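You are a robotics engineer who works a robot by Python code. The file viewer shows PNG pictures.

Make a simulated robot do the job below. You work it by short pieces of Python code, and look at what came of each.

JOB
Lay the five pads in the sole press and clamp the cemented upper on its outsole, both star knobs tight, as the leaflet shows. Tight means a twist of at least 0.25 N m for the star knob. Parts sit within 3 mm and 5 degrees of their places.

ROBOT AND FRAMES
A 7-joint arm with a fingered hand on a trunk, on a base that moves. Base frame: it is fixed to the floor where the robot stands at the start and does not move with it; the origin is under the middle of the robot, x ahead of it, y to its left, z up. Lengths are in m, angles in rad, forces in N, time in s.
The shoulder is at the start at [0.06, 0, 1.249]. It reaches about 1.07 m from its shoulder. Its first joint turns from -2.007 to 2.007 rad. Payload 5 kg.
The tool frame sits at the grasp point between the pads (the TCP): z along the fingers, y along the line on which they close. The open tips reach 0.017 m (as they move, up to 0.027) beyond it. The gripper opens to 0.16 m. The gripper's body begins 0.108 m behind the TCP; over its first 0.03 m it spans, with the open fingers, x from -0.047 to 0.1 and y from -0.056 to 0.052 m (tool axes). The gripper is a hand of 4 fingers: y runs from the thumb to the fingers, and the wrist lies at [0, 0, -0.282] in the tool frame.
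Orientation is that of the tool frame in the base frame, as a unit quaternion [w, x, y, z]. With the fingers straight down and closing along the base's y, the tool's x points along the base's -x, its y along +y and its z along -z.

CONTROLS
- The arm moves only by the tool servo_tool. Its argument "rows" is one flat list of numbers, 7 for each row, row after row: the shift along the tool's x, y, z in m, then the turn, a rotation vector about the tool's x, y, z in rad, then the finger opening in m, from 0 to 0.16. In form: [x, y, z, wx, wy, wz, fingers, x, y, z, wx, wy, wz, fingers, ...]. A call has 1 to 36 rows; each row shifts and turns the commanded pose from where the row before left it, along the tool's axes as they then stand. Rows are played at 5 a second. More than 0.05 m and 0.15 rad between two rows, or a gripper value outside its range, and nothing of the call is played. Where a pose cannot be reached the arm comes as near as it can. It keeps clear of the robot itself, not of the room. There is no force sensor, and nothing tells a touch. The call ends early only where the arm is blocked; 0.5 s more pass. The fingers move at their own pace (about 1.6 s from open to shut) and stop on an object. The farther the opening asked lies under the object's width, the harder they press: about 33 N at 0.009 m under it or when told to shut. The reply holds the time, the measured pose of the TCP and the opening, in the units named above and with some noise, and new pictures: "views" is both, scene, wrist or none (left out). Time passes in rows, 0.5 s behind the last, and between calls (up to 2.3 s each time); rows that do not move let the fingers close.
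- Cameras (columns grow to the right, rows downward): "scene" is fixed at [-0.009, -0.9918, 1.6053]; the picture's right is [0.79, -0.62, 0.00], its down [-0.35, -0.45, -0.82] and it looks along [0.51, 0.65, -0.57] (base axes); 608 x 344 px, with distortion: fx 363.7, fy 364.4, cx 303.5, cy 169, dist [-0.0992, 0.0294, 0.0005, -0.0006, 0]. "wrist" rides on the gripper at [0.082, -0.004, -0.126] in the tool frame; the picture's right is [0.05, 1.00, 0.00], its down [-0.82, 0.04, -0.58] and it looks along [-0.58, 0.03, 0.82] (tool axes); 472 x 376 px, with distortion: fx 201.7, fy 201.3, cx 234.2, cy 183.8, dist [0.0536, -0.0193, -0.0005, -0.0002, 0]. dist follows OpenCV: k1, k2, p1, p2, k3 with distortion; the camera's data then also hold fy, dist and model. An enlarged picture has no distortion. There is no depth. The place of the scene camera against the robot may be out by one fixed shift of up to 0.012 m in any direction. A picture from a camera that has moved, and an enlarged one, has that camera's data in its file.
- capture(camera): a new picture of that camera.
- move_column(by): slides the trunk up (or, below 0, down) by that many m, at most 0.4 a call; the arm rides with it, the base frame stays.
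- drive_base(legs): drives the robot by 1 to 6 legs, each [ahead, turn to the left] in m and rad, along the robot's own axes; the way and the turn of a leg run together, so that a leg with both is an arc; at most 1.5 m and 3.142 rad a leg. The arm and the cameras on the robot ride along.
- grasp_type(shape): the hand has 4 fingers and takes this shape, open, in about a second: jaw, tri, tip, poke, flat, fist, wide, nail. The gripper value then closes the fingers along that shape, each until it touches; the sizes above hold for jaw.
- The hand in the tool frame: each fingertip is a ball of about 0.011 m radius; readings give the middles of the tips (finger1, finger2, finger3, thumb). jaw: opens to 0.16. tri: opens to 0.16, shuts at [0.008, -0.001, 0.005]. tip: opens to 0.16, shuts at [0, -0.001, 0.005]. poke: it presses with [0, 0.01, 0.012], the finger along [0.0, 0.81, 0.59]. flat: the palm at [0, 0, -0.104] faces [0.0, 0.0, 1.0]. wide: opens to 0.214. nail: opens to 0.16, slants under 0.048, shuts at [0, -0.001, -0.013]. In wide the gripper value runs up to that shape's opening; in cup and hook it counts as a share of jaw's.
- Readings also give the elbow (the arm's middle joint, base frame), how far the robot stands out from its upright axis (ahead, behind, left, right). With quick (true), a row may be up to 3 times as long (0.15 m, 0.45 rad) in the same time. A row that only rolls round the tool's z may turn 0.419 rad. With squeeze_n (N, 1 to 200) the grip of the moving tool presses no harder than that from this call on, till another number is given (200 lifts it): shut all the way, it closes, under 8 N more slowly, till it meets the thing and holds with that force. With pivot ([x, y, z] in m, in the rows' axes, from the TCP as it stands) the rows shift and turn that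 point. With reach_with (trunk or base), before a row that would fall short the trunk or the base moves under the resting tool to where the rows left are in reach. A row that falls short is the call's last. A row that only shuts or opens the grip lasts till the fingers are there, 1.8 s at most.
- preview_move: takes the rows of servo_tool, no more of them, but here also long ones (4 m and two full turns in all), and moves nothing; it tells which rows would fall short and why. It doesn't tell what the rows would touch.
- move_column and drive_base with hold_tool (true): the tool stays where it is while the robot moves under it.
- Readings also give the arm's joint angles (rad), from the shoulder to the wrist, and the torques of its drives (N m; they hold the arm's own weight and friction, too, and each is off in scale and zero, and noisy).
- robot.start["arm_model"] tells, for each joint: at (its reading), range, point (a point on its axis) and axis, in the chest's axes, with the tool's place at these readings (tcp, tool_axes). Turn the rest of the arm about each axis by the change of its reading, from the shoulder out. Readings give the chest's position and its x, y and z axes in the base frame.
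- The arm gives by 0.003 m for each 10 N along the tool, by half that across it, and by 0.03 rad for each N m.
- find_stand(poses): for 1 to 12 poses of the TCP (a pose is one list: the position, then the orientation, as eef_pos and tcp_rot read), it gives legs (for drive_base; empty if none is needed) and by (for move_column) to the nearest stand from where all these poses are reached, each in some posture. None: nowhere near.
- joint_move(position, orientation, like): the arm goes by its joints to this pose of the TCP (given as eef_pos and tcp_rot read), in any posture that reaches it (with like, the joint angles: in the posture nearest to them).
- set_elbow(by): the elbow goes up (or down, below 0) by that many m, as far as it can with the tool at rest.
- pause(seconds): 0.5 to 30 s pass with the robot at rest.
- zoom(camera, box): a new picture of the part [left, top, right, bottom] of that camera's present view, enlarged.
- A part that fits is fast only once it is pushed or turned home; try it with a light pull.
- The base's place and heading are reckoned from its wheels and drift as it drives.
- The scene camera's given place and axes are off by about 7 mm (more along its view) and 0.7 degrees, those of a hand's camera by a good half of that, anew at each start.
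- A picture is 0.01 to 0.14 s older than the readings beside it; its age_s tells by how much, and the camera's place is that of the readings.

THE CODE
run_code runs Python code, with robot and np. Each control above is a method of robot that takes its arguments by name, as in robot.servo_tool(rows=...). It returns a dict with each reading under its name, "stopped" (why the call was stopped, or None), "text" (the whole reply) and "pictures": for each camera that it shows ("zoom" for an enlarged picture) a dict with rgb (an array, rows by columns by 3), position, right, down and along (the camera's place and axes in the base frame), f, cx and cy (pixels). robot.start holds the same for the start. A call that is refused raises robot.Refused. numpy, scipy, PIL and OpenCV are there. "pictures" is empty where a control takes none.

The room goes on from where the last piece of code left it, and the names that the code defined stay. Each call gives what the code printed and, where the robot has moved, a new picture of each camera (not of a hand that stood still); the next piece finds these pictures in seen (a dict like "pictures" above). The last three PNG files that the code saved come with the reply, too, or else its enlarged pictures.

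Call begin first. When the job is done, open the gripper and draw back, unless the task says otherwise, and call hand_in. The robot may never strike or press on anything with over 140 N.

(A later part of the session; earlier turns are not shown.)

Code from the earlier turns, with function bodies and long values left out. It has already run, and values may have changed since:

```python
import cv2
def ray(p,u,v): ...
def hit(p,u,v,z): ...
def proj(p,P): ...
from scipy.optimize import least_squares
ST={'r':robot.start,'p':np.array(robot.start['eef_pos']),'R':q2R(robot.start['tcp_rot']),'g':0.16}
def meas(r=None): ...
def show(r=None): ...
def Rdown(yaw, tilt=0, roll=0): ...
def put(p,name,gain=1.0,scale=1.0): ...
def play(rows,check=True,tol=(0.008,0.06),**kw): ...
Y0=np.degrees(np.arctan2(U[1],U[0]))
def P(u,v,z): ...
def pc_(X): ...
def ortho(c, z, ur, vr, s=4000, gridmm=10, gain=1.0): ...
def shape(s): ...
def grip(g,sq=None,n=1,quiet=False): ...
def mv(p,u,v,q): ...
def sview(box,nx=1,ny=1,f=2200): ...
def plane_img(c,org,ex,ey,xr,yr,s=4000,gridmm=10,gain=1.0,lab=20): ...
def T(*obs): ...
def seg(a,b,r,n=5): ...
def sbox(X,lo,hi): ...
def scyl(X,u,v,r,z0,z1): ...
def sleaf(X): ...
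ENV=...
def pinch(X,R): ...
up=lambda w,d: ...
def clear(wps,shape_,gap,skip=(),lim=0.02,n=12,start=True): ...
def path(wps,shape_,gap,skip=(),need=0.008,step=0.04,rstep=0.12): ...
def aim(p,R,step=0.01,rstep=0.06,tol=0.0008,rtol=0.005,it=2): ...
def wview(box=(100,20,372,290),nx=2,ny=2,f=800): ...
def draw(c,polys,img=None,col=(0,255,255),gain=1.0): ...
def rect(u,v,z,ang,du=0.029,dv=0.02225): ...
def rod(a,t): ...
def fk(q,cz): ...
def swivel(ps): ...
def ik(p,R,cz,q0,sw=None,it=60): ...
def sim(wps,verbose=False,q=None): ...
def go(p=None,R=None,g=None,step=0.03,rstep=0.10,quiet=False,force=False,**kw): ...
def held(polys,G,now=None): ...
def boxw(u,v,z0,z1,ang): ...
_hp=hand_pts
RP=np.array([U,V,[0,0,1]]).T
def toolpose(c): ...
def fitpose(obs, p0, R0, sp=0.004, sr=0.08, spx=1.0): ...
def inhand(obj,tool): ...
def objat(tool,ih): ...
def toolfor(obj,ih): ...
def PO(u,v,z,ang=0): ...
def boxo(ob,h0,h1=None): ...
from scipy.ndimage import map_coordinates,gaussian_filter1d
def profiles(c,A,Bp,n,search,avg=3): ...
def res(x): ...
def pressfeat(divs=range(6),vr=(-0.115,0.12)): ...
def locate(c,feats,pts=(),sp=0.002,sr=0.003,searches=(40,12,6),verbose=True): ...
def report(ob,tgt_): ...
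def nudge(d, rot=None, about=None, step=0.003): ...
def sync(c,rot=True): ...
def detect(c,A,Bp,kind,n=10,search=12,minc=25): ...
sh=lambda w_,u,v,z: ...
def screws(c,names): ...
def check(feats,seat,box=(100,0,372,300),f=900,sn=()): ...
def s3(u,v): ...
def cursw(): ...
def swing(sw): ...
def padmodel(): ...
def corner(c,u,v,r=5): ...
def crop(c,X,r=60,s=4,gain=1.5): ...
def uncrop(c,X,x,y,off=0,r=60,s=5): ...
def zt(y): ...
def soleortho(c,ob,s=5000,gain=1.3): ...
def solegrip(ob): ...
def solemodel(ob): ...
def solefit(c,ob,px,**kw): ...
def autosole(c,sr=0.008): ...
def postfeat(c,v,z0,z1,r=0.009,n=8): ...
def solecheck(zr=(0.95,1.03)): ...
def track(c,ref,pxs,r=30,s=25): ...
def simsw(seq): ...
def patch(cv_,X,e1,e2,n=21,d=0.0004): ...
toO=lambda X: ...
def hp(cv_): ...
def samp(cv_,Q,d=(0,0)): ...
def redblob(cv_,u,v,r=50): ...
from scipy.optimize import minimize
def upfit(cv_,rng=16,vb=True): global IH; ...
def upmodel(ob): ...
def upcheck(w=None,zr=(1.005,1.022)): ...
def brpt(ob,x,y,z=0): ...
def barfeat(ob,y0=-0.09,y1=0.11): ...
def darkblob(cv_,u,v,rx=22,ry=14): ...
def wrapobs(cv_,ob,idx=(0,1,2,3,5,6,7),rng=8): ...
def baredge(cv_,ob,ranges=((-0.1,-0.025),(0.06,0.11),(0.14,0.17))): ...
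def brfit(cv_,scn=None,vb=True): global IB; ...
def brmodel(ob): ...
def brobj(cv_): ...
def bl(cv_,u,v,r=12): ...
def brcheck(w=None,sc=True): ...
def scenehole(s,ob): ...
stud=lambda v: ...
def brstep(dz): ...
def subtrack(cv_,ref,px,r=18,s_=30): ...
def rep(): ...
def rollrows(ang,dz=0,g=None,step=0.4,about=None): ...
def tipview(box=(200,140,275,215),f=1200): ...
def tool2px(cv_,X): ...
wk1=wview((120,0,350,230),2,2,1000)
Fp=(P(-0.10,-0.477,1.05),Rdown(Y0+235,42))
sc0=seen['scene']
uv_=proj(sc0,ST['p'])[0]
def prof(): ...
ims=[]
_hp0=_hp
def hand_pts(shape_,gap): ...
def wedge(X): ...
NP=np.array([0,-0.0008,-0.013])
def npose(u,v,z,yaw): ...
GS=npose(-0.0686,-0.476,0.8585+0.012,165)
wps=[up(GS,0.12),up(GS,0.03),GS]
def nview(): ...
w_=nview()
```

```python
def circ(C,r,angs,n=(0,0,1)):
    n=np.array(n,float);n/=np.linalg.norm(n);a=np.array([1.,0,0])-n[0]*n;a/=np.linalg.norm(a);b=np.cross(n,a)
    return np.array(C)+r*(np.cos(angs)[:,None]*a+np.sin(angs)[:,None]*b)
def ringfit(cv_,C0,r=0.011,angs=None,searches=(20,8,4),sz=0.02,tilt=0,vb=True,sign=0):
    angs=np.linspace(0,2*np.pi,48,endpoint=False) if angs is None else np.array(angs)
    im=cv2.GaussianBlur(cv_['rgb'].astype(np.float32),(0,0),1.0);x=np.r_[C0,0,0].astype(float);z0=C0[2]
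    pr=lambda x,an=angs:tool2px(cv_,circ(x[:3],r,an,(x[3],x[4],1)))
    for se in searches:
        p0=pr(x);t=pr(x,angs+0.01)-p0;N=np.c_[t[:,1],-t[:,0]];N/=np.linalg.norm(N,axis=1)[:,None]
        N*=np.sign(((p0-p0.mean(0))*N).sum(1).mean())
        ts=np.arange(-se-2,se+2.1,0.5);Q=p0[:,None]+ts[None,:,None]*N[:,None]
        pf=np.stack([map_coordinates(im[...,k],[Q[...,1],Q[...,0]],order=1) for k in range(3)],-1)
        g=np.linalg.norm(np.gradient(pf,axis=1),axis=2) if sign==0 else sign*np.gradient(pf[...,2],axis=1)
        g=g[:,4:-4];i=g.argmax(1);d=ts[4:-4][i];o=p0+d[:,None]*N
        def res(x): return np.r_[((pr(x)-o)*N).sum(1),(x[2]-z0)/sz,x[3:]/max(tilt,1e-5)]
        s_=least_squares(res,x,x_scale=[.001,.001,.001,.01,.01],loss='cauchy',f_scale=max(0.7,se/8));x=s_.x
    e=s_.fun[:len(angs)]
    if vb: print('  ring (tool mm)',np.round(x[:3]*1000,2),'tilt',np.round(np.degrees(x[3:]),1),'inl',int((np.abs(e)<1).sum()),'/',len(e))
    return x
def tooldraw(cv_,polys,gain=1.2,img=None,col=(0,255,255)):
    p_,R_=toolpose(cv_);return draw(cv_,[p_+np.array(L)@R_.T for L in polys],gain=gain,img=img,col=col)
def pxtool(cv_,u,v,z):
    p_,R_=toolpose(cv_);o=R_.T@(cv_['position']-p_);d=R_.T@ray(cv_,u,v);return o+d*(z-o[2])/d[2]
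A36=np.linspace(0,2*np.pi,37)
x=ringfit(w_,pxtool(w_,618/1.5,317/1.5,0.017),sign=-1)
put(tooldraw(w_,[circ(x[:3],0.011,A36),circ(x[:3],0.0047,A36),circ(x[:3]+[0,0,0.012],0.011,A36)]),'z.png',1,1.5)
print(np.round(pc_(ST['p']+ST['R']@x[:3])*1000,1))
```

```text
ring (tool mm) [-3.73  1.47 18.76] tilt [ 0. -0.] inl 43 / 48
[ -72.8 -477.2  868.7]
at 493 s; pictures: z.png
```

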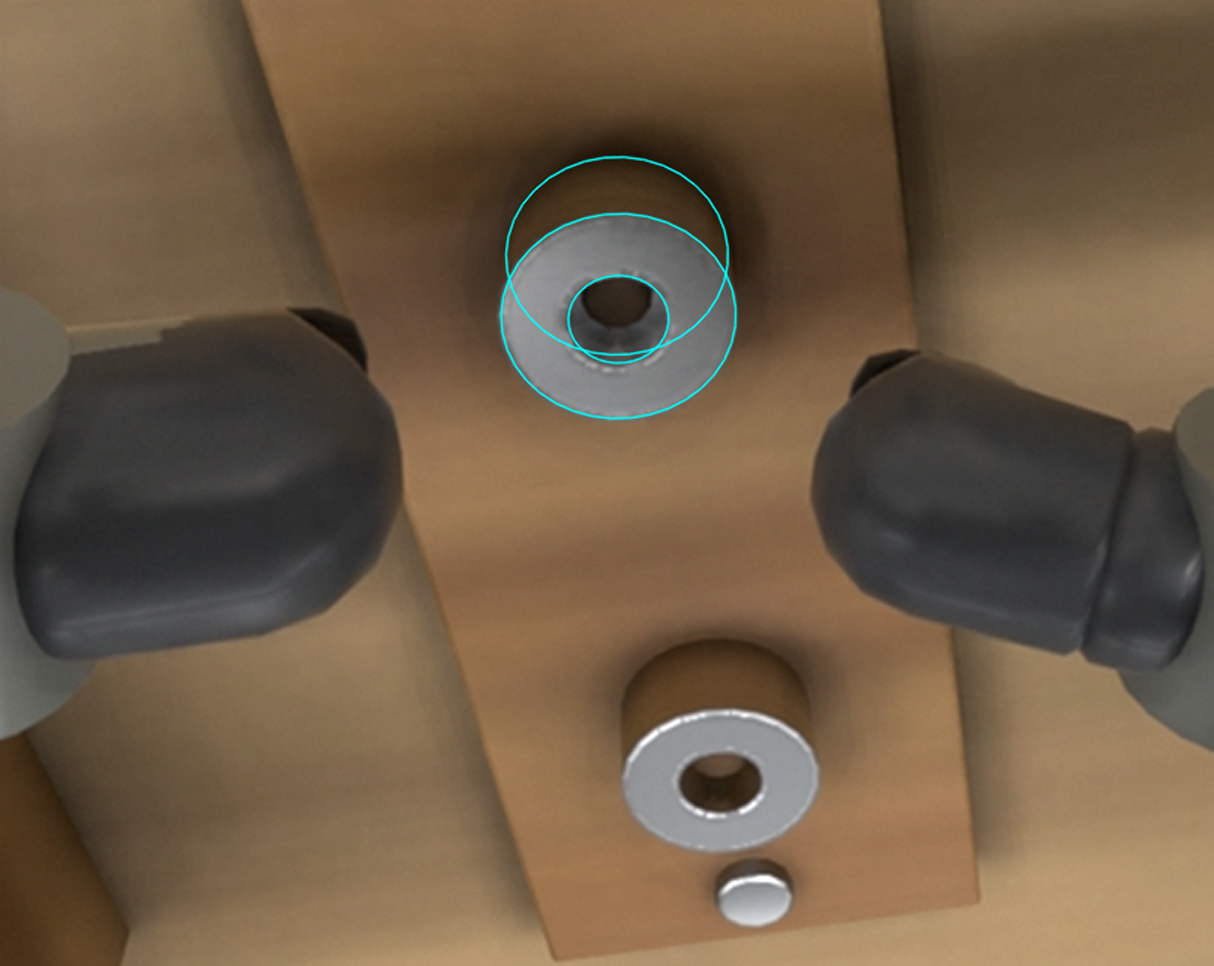

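```python
def tmove(d,step=0.004,g=None): go(ST['p']+ST['R']@np.array(d,float)/1000,step=step,g=g,quiet=True)
RS=0.0108
tmove((-2.0,2.2,22))
x[:3]=[0,-0.0008,-0.006]
for i in range(1):
    w_=nview();x=ringfit(w_,x[:3],r=RS,sign=-1)
print(np.round(pc_(meas()[0])*1000,1))
for i in range(3):
    tmove((0,0,2));w_=nview();x=ringfit(w_,x[:3]-[0,0,0.002],r=RS,sign=-1);print('   px',np.round(tool2px(w_,[x[:3]])[0]-[w_['cx'],w_['cy']],1),np.round(pc_(meas()[0])*1000,1),ST['r']['fingertips'][1],ST['r']['fingertips'][3],ST['r']['joint torques'][1:4])
put(tooldraw(w_,[circ(x[:3],RS,A36),circ([0,-0.0008,-0.013],0.001,A36)]),'z.png',1,1.5)
```

```text
ring (tool mm) [ 0.22 -1.69 -5.94] tilt [ 0. -0.] inl 46 / 48
[ -68.1 -479.7  865.8]
  ring (tool mm) [ 0.1  -1.55 -7.8 ] tilt [ 0. -0.] inl 44 / 48
   px [ -9.5 -36.6] [ -67.5 -478.7  864.1] [0.0001, 0.026, -0.0124] [0.0, -0.029, -0.014] [-25.89, -10.12, -4.58]
  ring (tool mm) [ 0.   -1.51 -9.9 ] tilt [ 0. -0.] inl 42 / 48
   px [ -9.2 -26.1] [ -68.4 -480.   861.4] [0.0001, 0.026, -0.0124] [0.0, -0.029, -0.014] [-25.8, -10.42, -4.61]
  ring (tool mm) [  0.89  -1.47 -11.42] tilt [ 0. -0.] inl 47 / 48
   px [ -8.4 -25. ] [ -68.7 -478.7  860.2] [0.0001, 0.026, -0.0124] [0.0, -0.029, -0.014] [-26.23, -10.29, -4.32]
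at 497 s; pictures: scene, wrist, z.png
```

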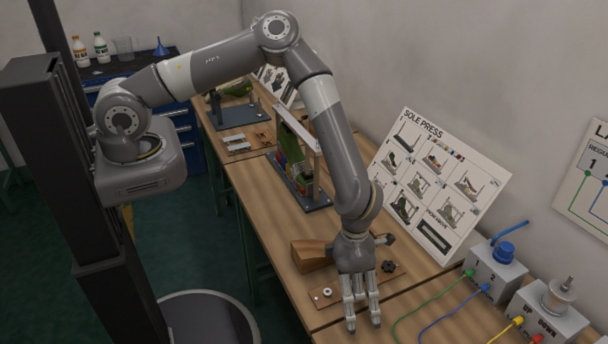

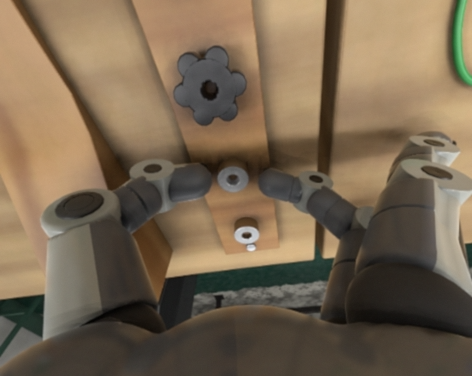

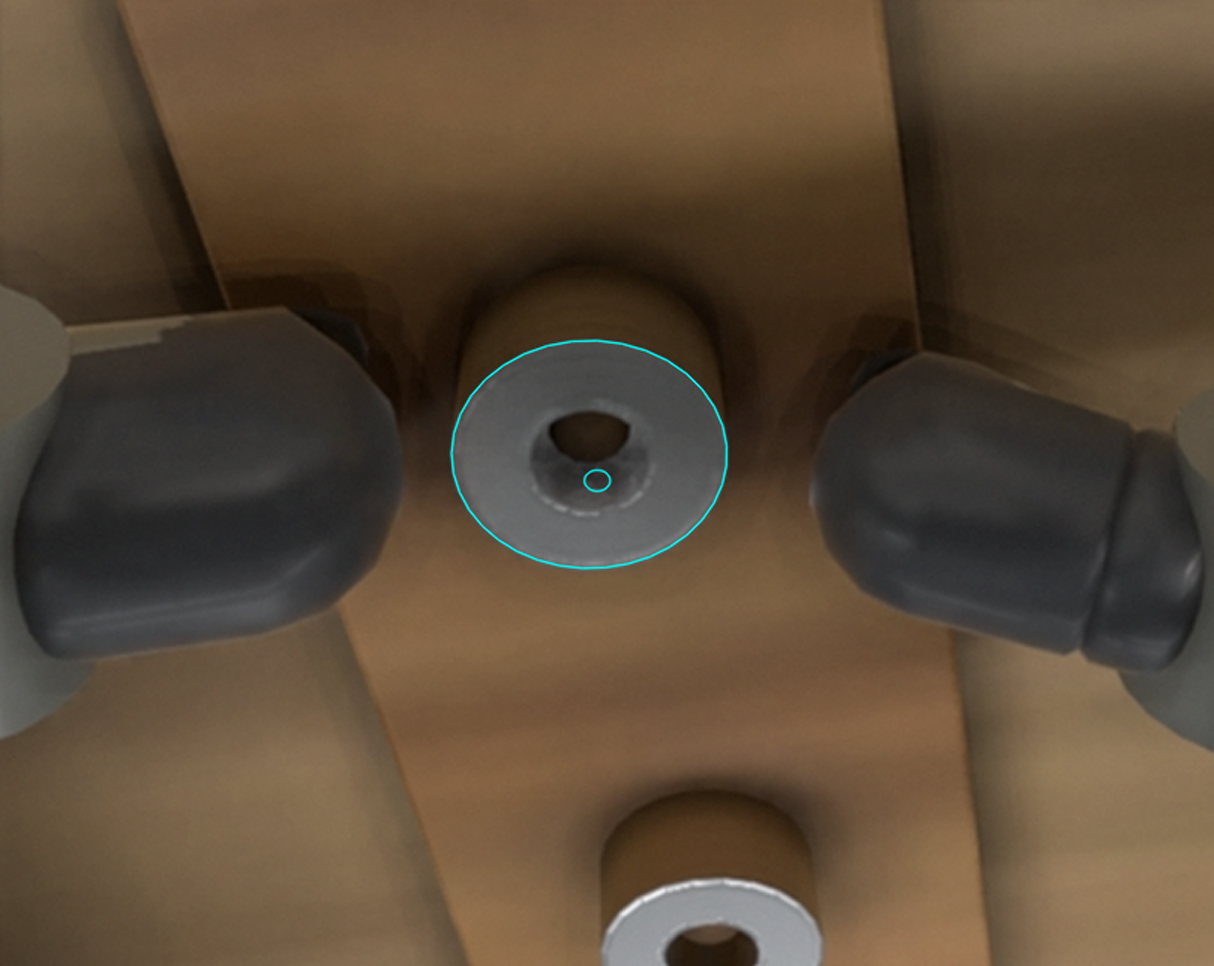

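```python
def sprep():
    global x,w_
    w_=nview();x=ringfit(w_,x[:3],r=RS,sign=-1);print('   px',np.round(tool2px(w_,[x[:3]])[0]-[w_['cx'],w_['cy']],1),np.round(pc_(meas()[0])*1000,1),'cmd z %.1f'%(ST['p'][2]*1000),ST['r']['fingertips'][1],ST['r']['fingertips'][3],ST['r']['joint torques'][1:4])
tmove((0.4,-0.7,1.8));sprep()
tmove((0,0,1.5));sprep()
put(tooldraw(w_,[circ(x[:3],RS,A36),circ([0,-0.0008,-0.013],0.001,A36)]),'z.png',1,1.5)
```

```text
ring (tool mm) [  0.01   0.03 -13.25] tilt [ 0. -0.] inl 47 / 48
   px [ 3.9 -9.4] [ -67.1 -477.7  857.8] cmd z 857.7 [0.0001, 0.026, -0.0124] [0.0, -0.029, -0.014] [-25.45, -10.85, -4.28]
  ring (tool mm) [ -0.05   0.07 -14.42] tilt [0. 0.] inl 45 / 48
   px [ 4.3 -3.2] [ -67.4 -477.2  857.4] cmd z 856.2 [0.0001, 0.026, -0.0124] [0.0, -0.029, -0.014] [-25.25, -10.1, -5.25]
at 498 s; pictures: scene, wrist, z.png
```

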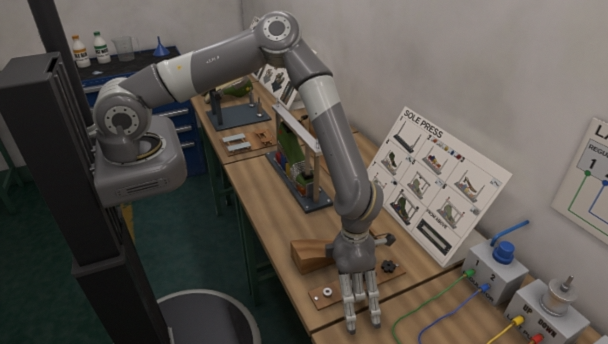

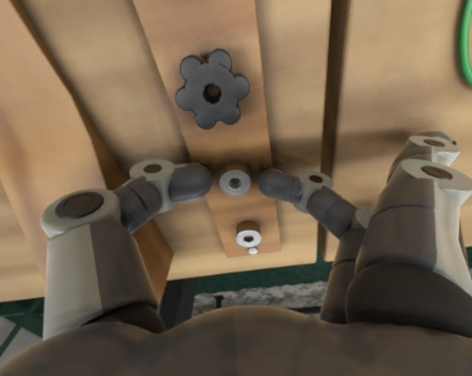

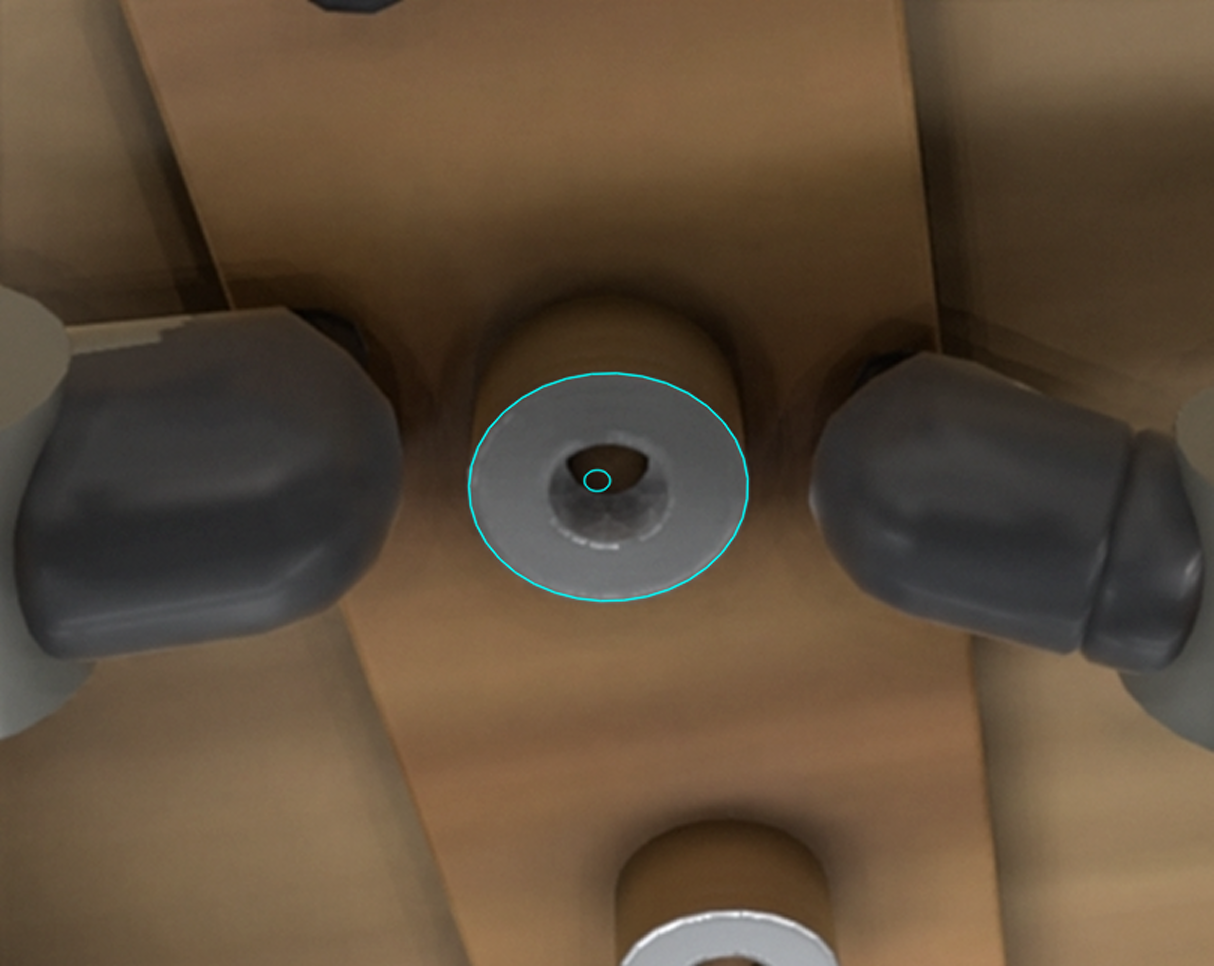

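```python
tmove((0,0,1.5));sprep()
put(tooldraw(w_,[circ(x[:3],RS,A36),circ([0,-0.0008,-0.013],0.001,A36)]),'z.png',1,1.5)
```

```text
ring (tool mm) [ -0.1   -0.78 -15.12] tilt [ 0. -0.] inl 46 / 48
   px [-3.   0.3] [ -66.7 -478.9  855.8] cmd z 854.7 [0.0001, 0.026, -0.0124] [0.0, -0.029, -0.014] [-23.71, -9.72, -5.07]
at 498 s; pictures: scene, wrist, z.png
```

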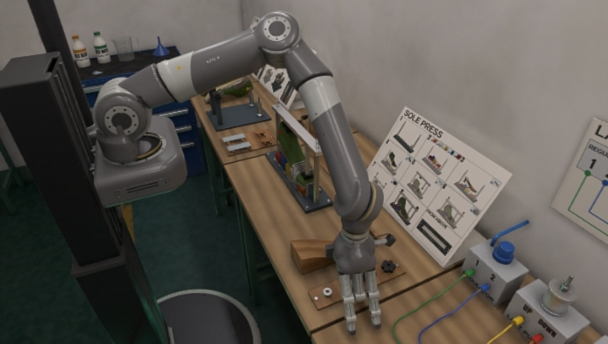

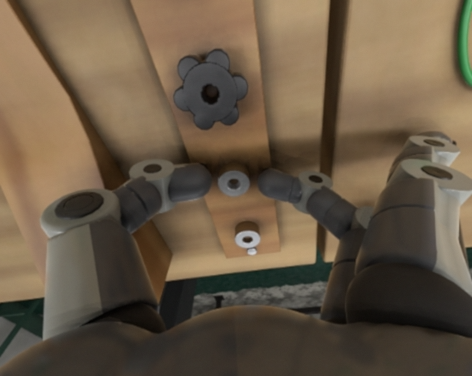

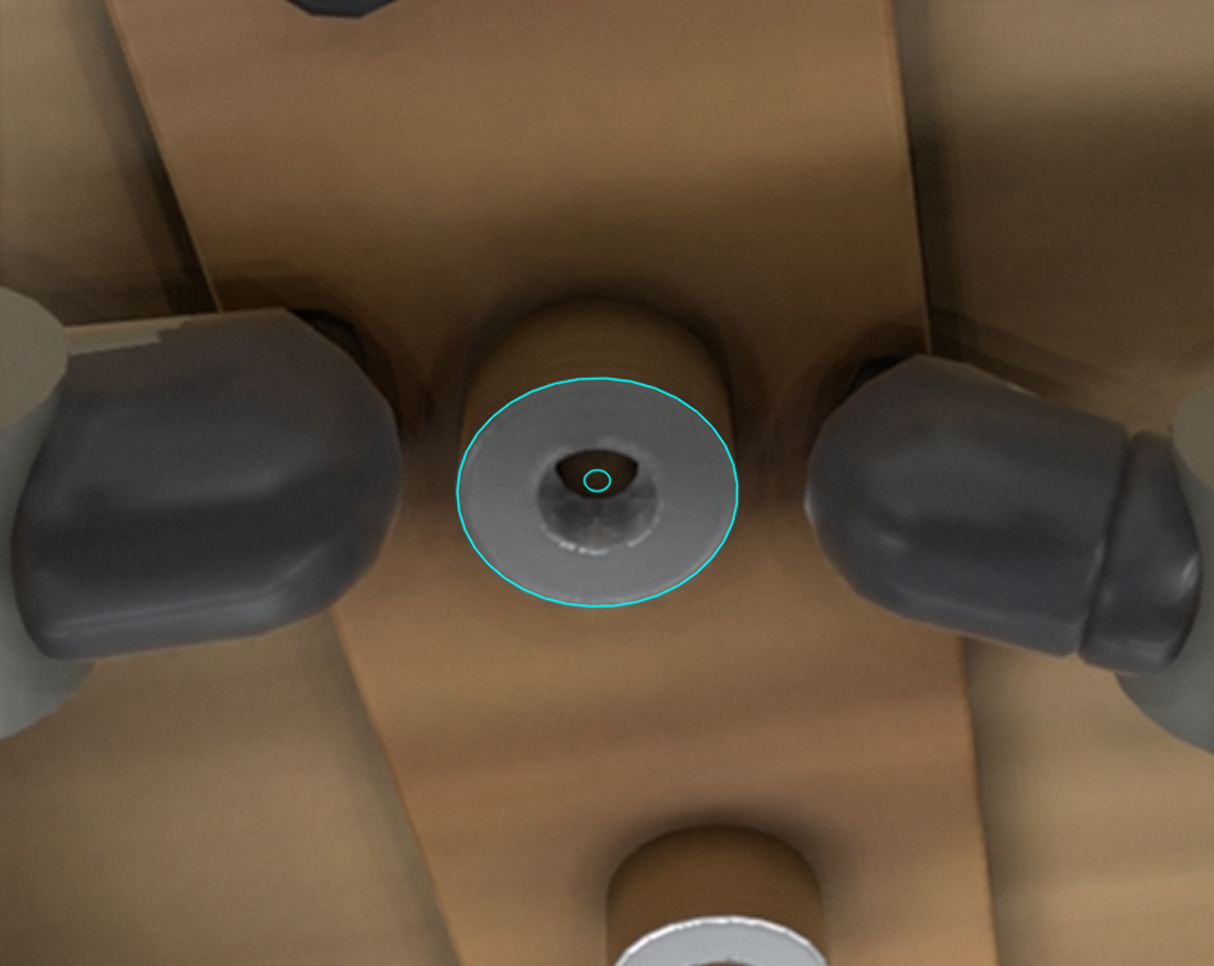

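```python
r=play([[0,0,0,0,0,0,0.0]]*2,squeeze_n=5);print(r['finger_gap'],r['fingertips'],r['time_s'])
r=play([[0,0,-0.008,0,0,0,0.0]]*3);print(r['finger_gap'],r['fingertips'],r['time_s'])
w_=nview();x=ringfit(w_,x[:3],r=RS,sign=-1,tilt=0.1)
put(tooldraw(w_,[circ(x[:3],RS,A36,(x[3],x[4],1))]),'z.png',1,1.5)
```

```text
0.0181 [[0.0301, 0.1192, -0.0102], [-0.0004, 0.0191, -0.0112], [-0.0305, 0.1253, -0.0156], [-0.0004, -0.0222, -0.0143]] 498.8
0.0163 [[0.0303, 0.1057, 0.0], [0.0005, 0.0179, -0.0118], [-0.0303, 0.1047, 0.0002], [-0.0004, -0.0222, -0.0143]] 499.9
  ring (tool mm) [ -2.13  -0.75 -12.23] tilt [-1.7 -1.1] inl 32 / 48
at 500 s; pictures: scene, wrist, z.png
```

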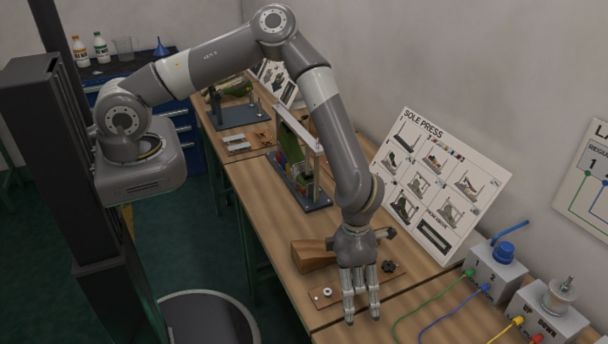

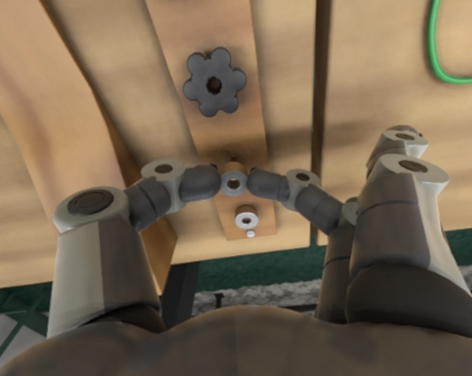

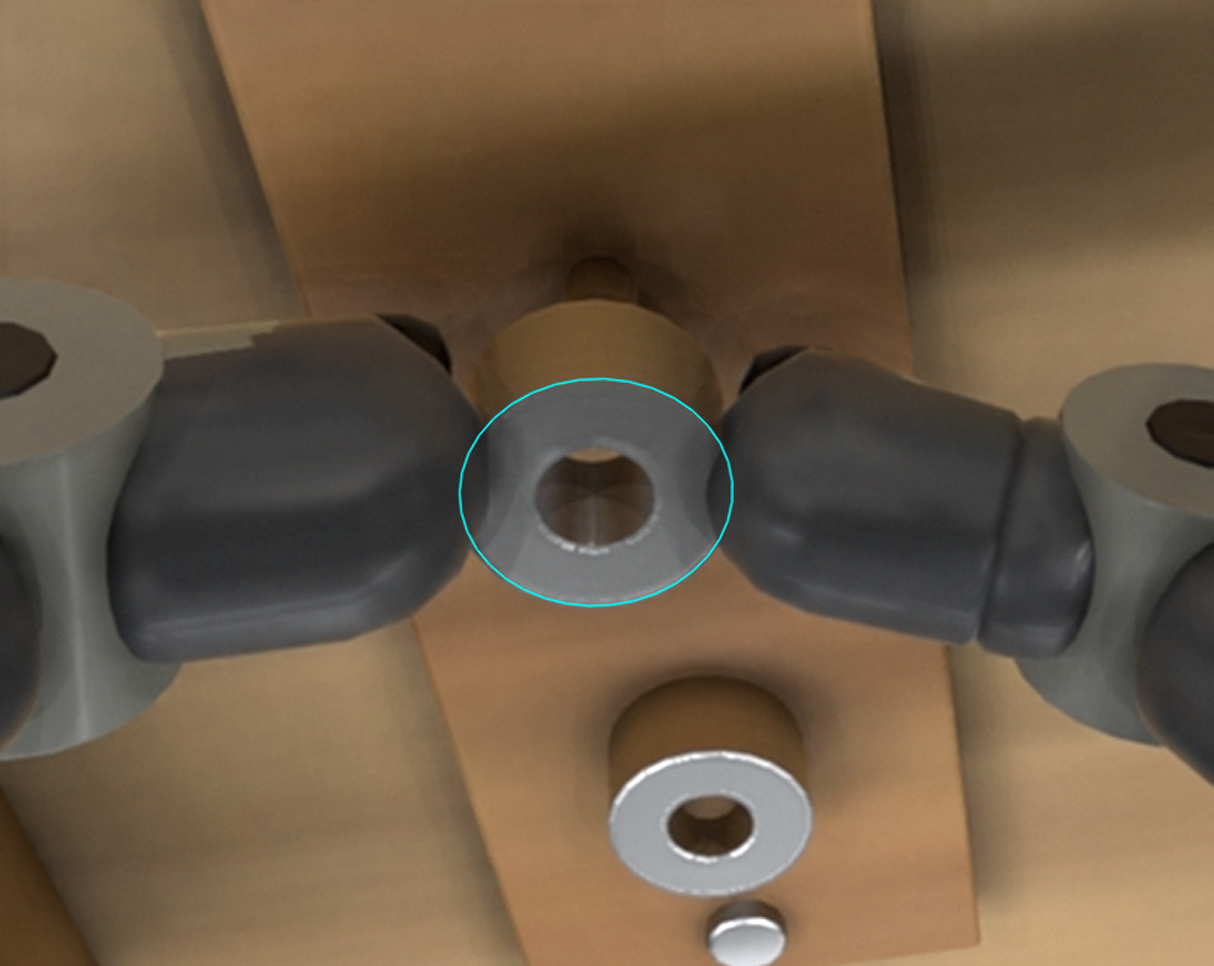

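```python
wS0=w_;SPI=np.array([-0.0002,-0.0008,-0.0148])
def over(v,h,yaw,ih=SPI,H=0.012):
    R=Rdown(Y0+yaw,0);return P(0,v,1.0975+h+H)-R@ih,R
O1=over(-0.1552,0.026,165)
wps=[(P(-0.06,-0.43,1.0),ST['R']),(P(-0.02,-0.27,1.13),ST['R']),O1];simsw(wps);print(clear(wps,'nail',0.02,lim=0.03))
go(ST['p']+[0,0,0.03],step=0.01,quiet=True)
for w in wps[:2]: go(*w,step=0.025,quiet=True)
go(*O1,step=0.015)
def hview(): return wview((190,105,280,225),1,1,1100)
wh_=hview();w_=nview();print(subtrack(w_,wS0,(596/1.5,497/1.5),50,15),ST['r']['finger_gap'])
tipT=ST['R'].T@(P(0,-0.1552,1.0975)-ST['p']);print(tipT)
put(tooldraw(wh_,[circ(tipT,0.003,A36),circ(SPI,RS,A36)]),'z.png',1,1.5)
```

```text
[ -60. -430. 1000.] [-0.12  0.91 -1.04  1.87  0.66  1.14  0.13] sw 43 margin [0.69 4.  ] q6 1.03
   [ -20. -270. 1130.] [-0.66  0.7  -1.33  1.95  0.38  1.33  0.47] sw 41 margin [0.61 4.  ] q6 1.15
   [  -0. -156. 1121.] [-0.93  0.74 -1.36  1.98  0.44  1.34  0.67] sw 43 margin [0.59 4.  ] q6 1.33
clear: {'table': (10.7, 'f1', 0, 0.0), 'postN': (26.2, 'thumb', 2, 0.91), 'wedge': (26.3, 'thumb', 0, 0.0), 'board': (24.2, 'f2', 0, 0.0), 'kn1': (28.5, 'thumb', 0, 0.0)}
0.010700000000001665
t 506.5 pos [ 0.5651 -0.3153  1.1195] err mm [ 2.9 -1.6 -1.2] rot err deg [-0.28 -0.17  0.43] gap 0.0163 stopped None
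   q [-0.93, 0.754, -1.368, 1.977, 0.452, 1.342, 0.646] tq [0.74, -17.19, -9.62, -8.61, -0.05, 0.07, -0.07] elbow [0.3475, -0.0155, 1.5399] chest z 1.2638
   predicted [-0.93  0.75 -1.37  1.98  0.45  1.35  0.65]
[ 0.47 -0.29  0.87] 0.0163
[-0.0002 -0.0008  0.0232]
at 506 s; pictures: scene, wrist, z.png
```

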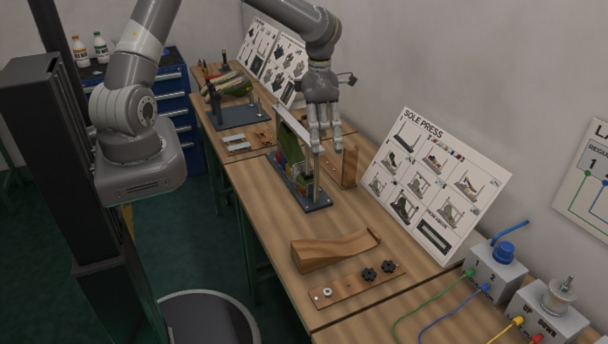

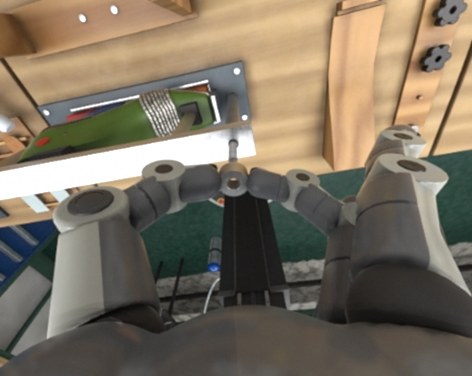

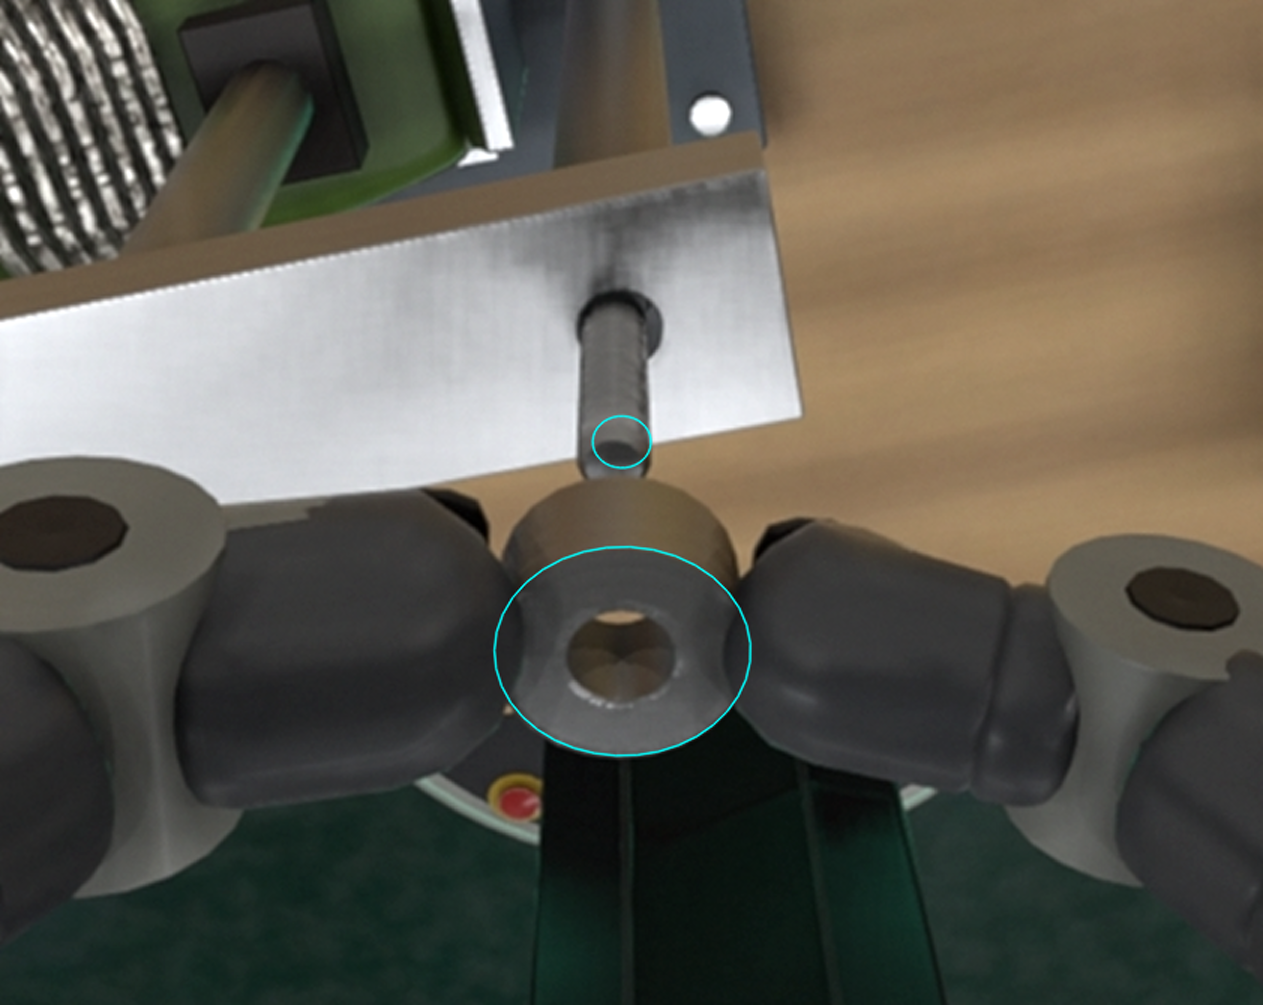

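```python
def studcheck(v,ih,H=0.012,names=('S1','S2','NB','NF','FB','FF'),box=(30,0,300,215),nx=3,ny=2):
    w=wview(box,nx,ny,800);pts=screws(w,names)
    c=locate(w,[],pts=pts,searches=(5,),sr=0.003);res=[np.round(proj(c,X)[0]-o,1) for X,o in pts];print('  res',res)
    p_,R_=toolpose(c);b=p_+R_@(ih+[0,0,H]);e=(pc_(b)-[0,v,1.0975])*1000
    print('  bottom centre - stud tip (press mm)',np.round(e,2),'tool tilt',np.round(np.degrees(RP.T@R_[:,2])[:2],2));return c,e
def studdraw(c,v,ih,r=RS):
    a=draw(c,[circ(P(0,v,1.0975),0.003,A36),circ(P(0,v,1.066),0.004,A36)],gain=1.2);a=tooldraw(c,[circ(ih,r,A36)],img=a,col=(255,255,0))
    u,v_=tool2px(c,[[0,0,0.015]])[0];return cv2.getRectSubPix(a,(360,400),(float(u),float(v_)))
c,e=studcheck(-0.1552,SPI,names=('S1','S2','NB','NF'));put(studdraw(c,-0.1552,SPI),'z.png',1,2.5)
```

```text
locate n 0 inl 1 med px 0.00 shift mm [-0.29 -1.35  0.69] mrad [-1.1  0.  -2.1]
  res [array([-0. , -0.2]), array([ 0. , -0.1]), array([0.2, 0.6]), array([-0. , -0.1])]
  bottom centre - stud tip (press mm) [ 1.88 -1.91 25.1 ] tool tilt [ 0.26 -0.23]
at 506 s; pictures: z.png
```

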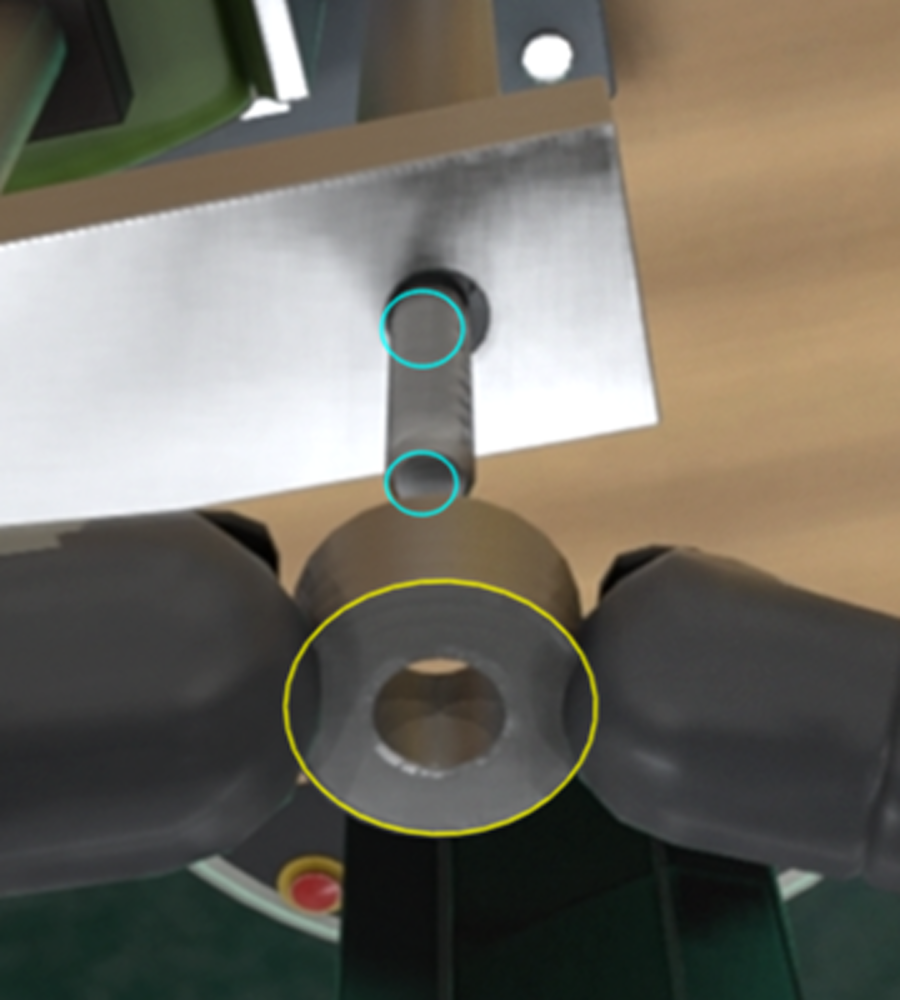

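```python
u0,v0=tool2px(c,[[0,0,0.015]])[0]
un=lambda a,b:np.array([u0-179.5+(a+0.5)/2.5-0.5,v0-199.5+(b+0.5)/2.5-0.5])
tipo=un(431,490)
c=locate(c,[],pts=screws(c,('S1','S2','NB','NF'))+[(P(0,-0.1552,1.0975),tipo)]*4,searches=(5,),sr=0.003)
p_,R_=toolpose(c);e=(pc_(p_+R_@(SPI+[0,0,0.012]))-[0,-0.1552,1.0975])*1000;print(e)
BC=[hit(c,*un(*q),1.066) for q in[(612,124),(658,422)]];print([np.round(pc_(X)*1000,1) for X in BC]);cref=c
g_=(np.arange(21)-10)*0.0005;A_,B_=np.meshgrid(g_,g_)
def match3(cv_,ref,X,rng=14):
    Q=X+A_.reshape(-1,1)*RP[:,0]+B_.reshape(-1,1)*RP[:,1];a=samp(ref,Q)
    b=max((a@samp(cv_,Q,(dx,dy)),dx,dy) for dx in range(-rng,rng+1,1) for dy in range(-rng,rng+1,1))
    r_=minimize(lambda d:-a@samp(cv_,Q,d),b[1:],method='Nelder-Mead',options=dict(xatol=0.05,initial_simplex=np.array(b[1:])+np.array([[0,0],[.6,0],[0,.6]])))
    return proj(cv_,X)[0]+r_.x,-r_.fun
def studcheck2(v,ih,loc,ref,H=0.012,names=('S1','S2','NB','NF'),box=(30,0,300,215)):
    w=wview(box,3,2,800);pts=screws(w,names);c=locate(w,[],pts=pts,searches=(5,),sr=0.003,verbose=False)
    for X in loc:
        o,sc_=match3(c,ref,X,8);print('   local',np.round(o-proj(c,X)[0],1),round(sc_,2))
        if sc_>0.7: pts+=[(X,o)]*3
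    c=locate(c,[],pts=pts,searches=(5,),sr=0.003,verbose=False)
    p_,R_=toolpose(c);b=p_+R_@(ih+[0,0,H]);e=(pc_(b)-[0,v,1.0975])*1000
    print('  bottom centre - stud tip (press mm)',np.round(e,2),'tool tilt',np.round(np.degrees(RP.T@R_[:,2])[:2],2));return c,e
nudge((-e[0],-e[1],3.5-e[2]),step=0.004)
HO=P(0,-0.1552,1.066)
c,e=studcheck2(-0.1552,SPI,BC[:1]+[HO+RP@[0.004,-0.002,0]],cref);put(studdraw(c,-0.1552,SPI),'z.png',1,2.5)
s=sview((300,120,335,160),1,1,2300);put(s,'s.png',1.4,2.5)
```

```text
locate n 0 inl 1 med px 0.00 shift mm [ 1.2   0.94 -0.2 ] mrad [-1.8  2.8 -0.2]
[ 2.7283 -1.1833 25.0911]
[array([  17.1, -176. , 1066. ]), array([ -14.1, -175.9, 1066. ])]
   local [1.3 1.3] 0.65
   local [1.3 3.3] 0.88
  bottom centre - stud tip (press mm) [-0.25  0.55  3.39] tool tilt [ 0.09 -0.21]
at 508 s; pictures: scene, wrist, z.png, s.png
```

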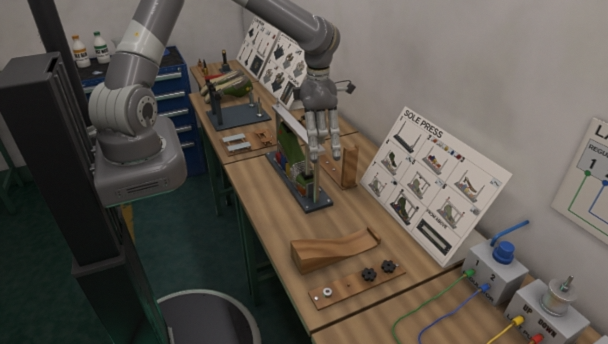

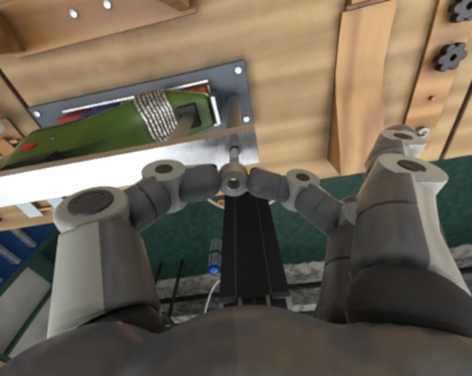

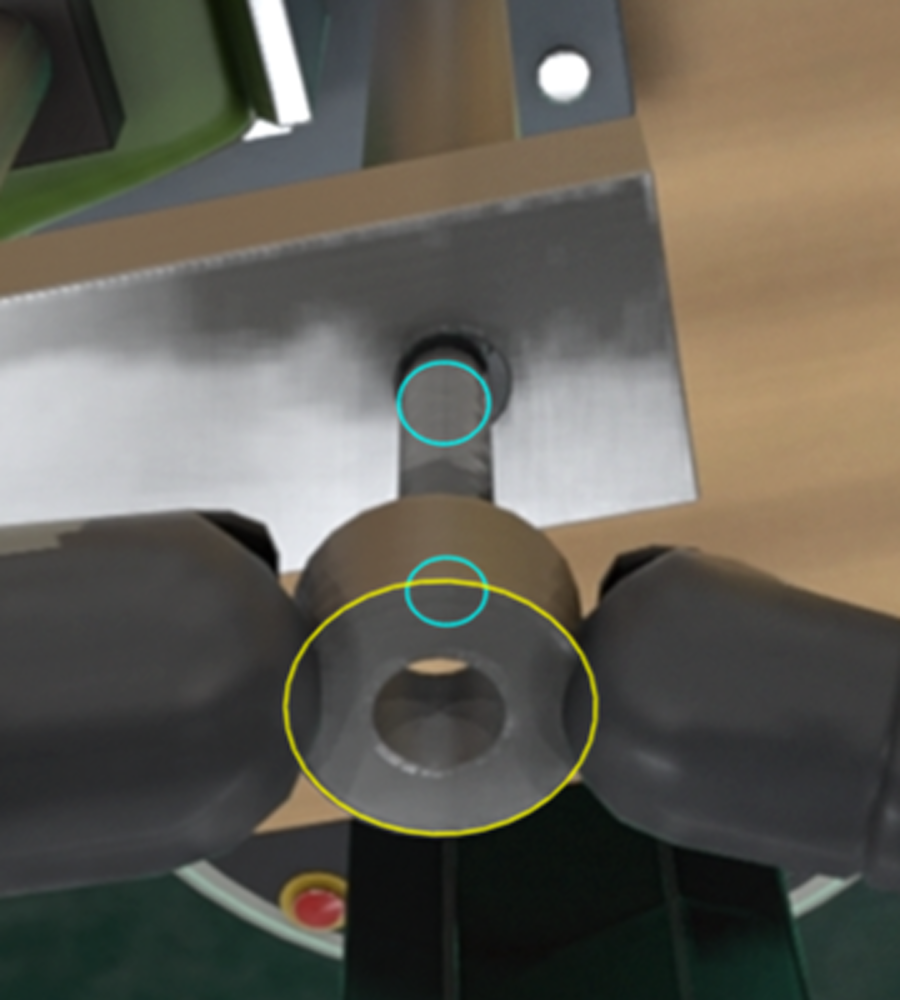

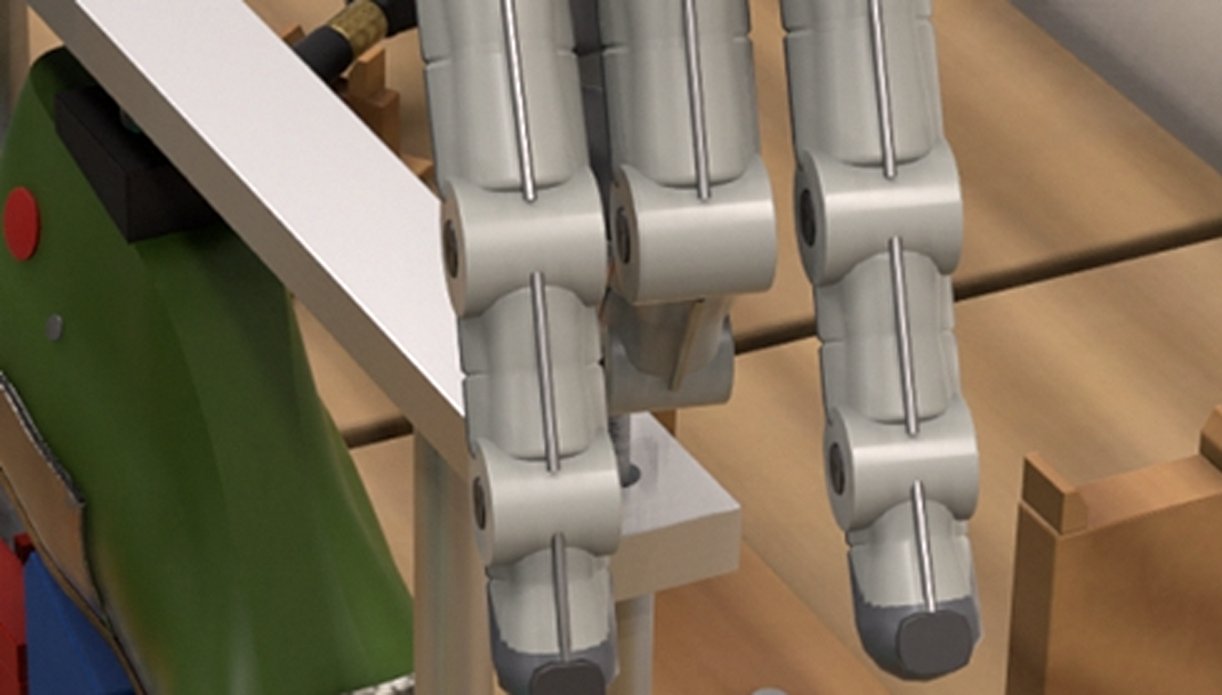

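```python
ims=[]
def spstep(d,ref,px=(596/1.5,497/1.5)):
    nudge(d,step=0.002);w_=nview();t=subtrack(w_,ref,px,50,20);print(d,'in hand px',t,'gap',ST['r']['finger_gap'],'tq',ST['r']['joint torques'][1:4]);ims.append(w_['rgb'][90:470,230:570]);return t
wS1=nview()
for d in [(0.2,-0.5,-3),(0,0,-2),(0,0,-2),(0,0,-3)]:
    t=spstep(d,wS1)
    if np.hypot(t[0],t[1])>6: break
put(np.hstack(ims),'z.png',1.4,1.3)
```

```text
(0.2, -0.5, -3) in hand px [-5.37  0.09  0.93] gap 0.0162 tq [-16.85, -9.76, -7.13]
(0, 0, -2) in hand px [-5.2  -2.08  0.81] gap 0.0158 tq [-16.56, -9.39, -7.66]
(0, 0, -2) in hand px [-1.73 -1.33  0.83] gap 0.0157 tq [-16.87, -9.65, -7.53]
(0, 0, -3) in hand px [-1.73 -0.29  0.77] gap 0.0156 tq [-17.01, -9.92, -7.13]
at 511 s; pictures: scene, wrist, z.png
```

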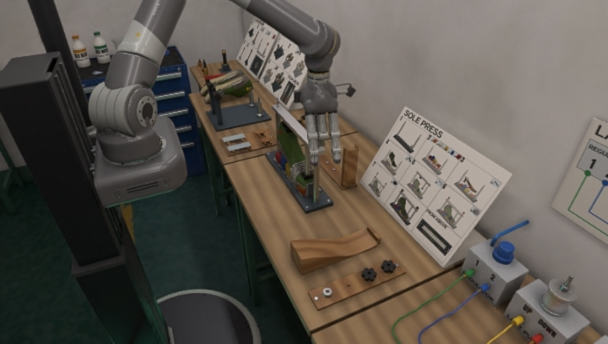

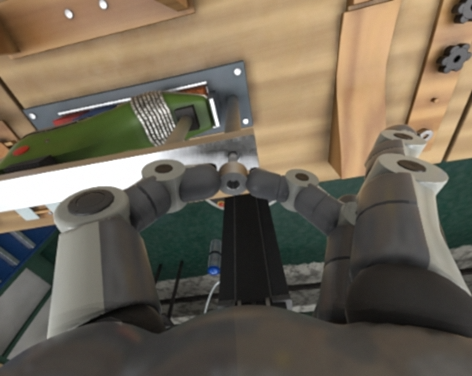

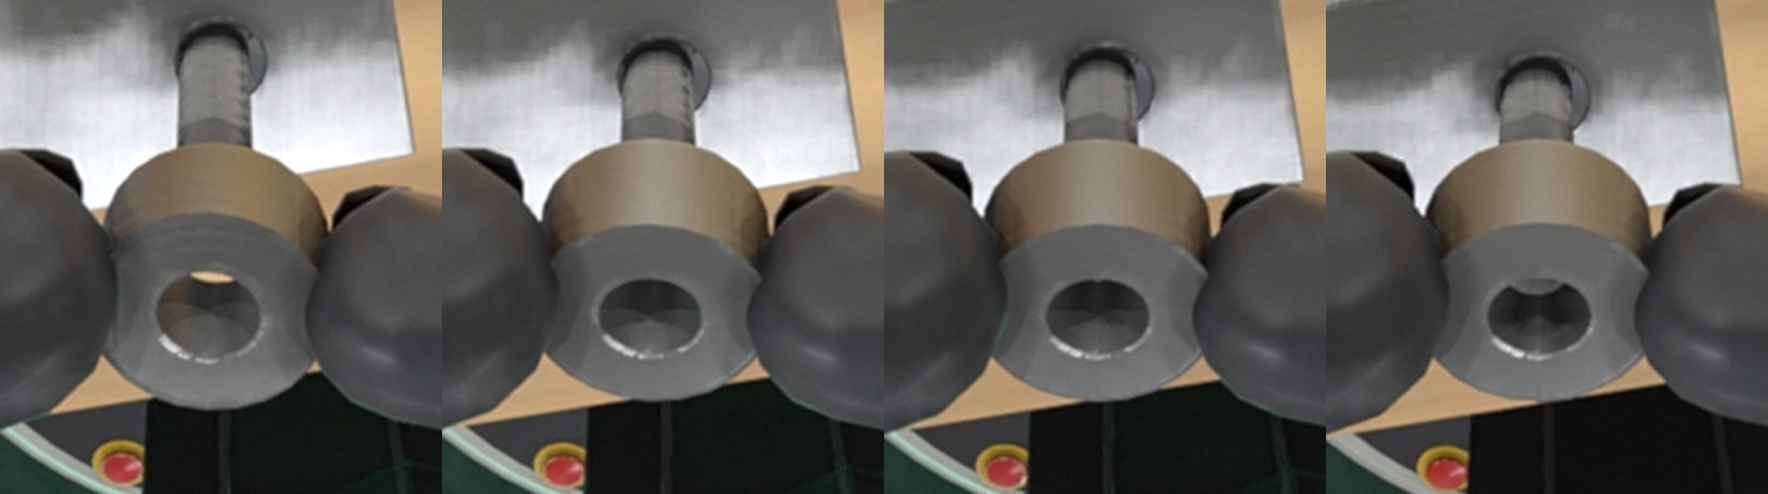

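```python
ims=[]
xd=RP.T@ST['R'][:,0]
for d in [tuple(np.round(xd*1.2+[0,0.2,-2],1)),(0,0,-8),(0,0,-8),(0,0,-4)]:
    t=spstep(d,wS1)
    if np.hypot(t[0],t[1])>12: break
put(np.hstack(ims),'z.png',1.4,1.3);show()
```

```text
(np.float64(1.2), np.float64(-0.1), np.float64(-2.0)) in hand px [-1.36  0.17  0.66] gap 0.0159 tq [-16.92, -9.85, -7.19]
(0, 0, -8) in hand px [-0.47 23.82  0.43] gap 0.0159 tq [-17.16, -9.16, -6.55]
t 512.2 pos [ 0.5637 -0.3131  1.0791] err mm [ 2.7 -0.2 -0. ] rot err deg [-0.17 -0.19  0.43] gap 0.0159 stopped None
   q [-0.894, 0.799, -1.299, 2.016, 0.553, 1.262, 0.627] tq [-0.26, -17.16, -9.16, -6.55, -0.3, 0.51, -0.07] elbow [0.3593, -0.01, 1.5273] chest z 1.2638
at 512 s; pictures: scene, wrist, z.png
```

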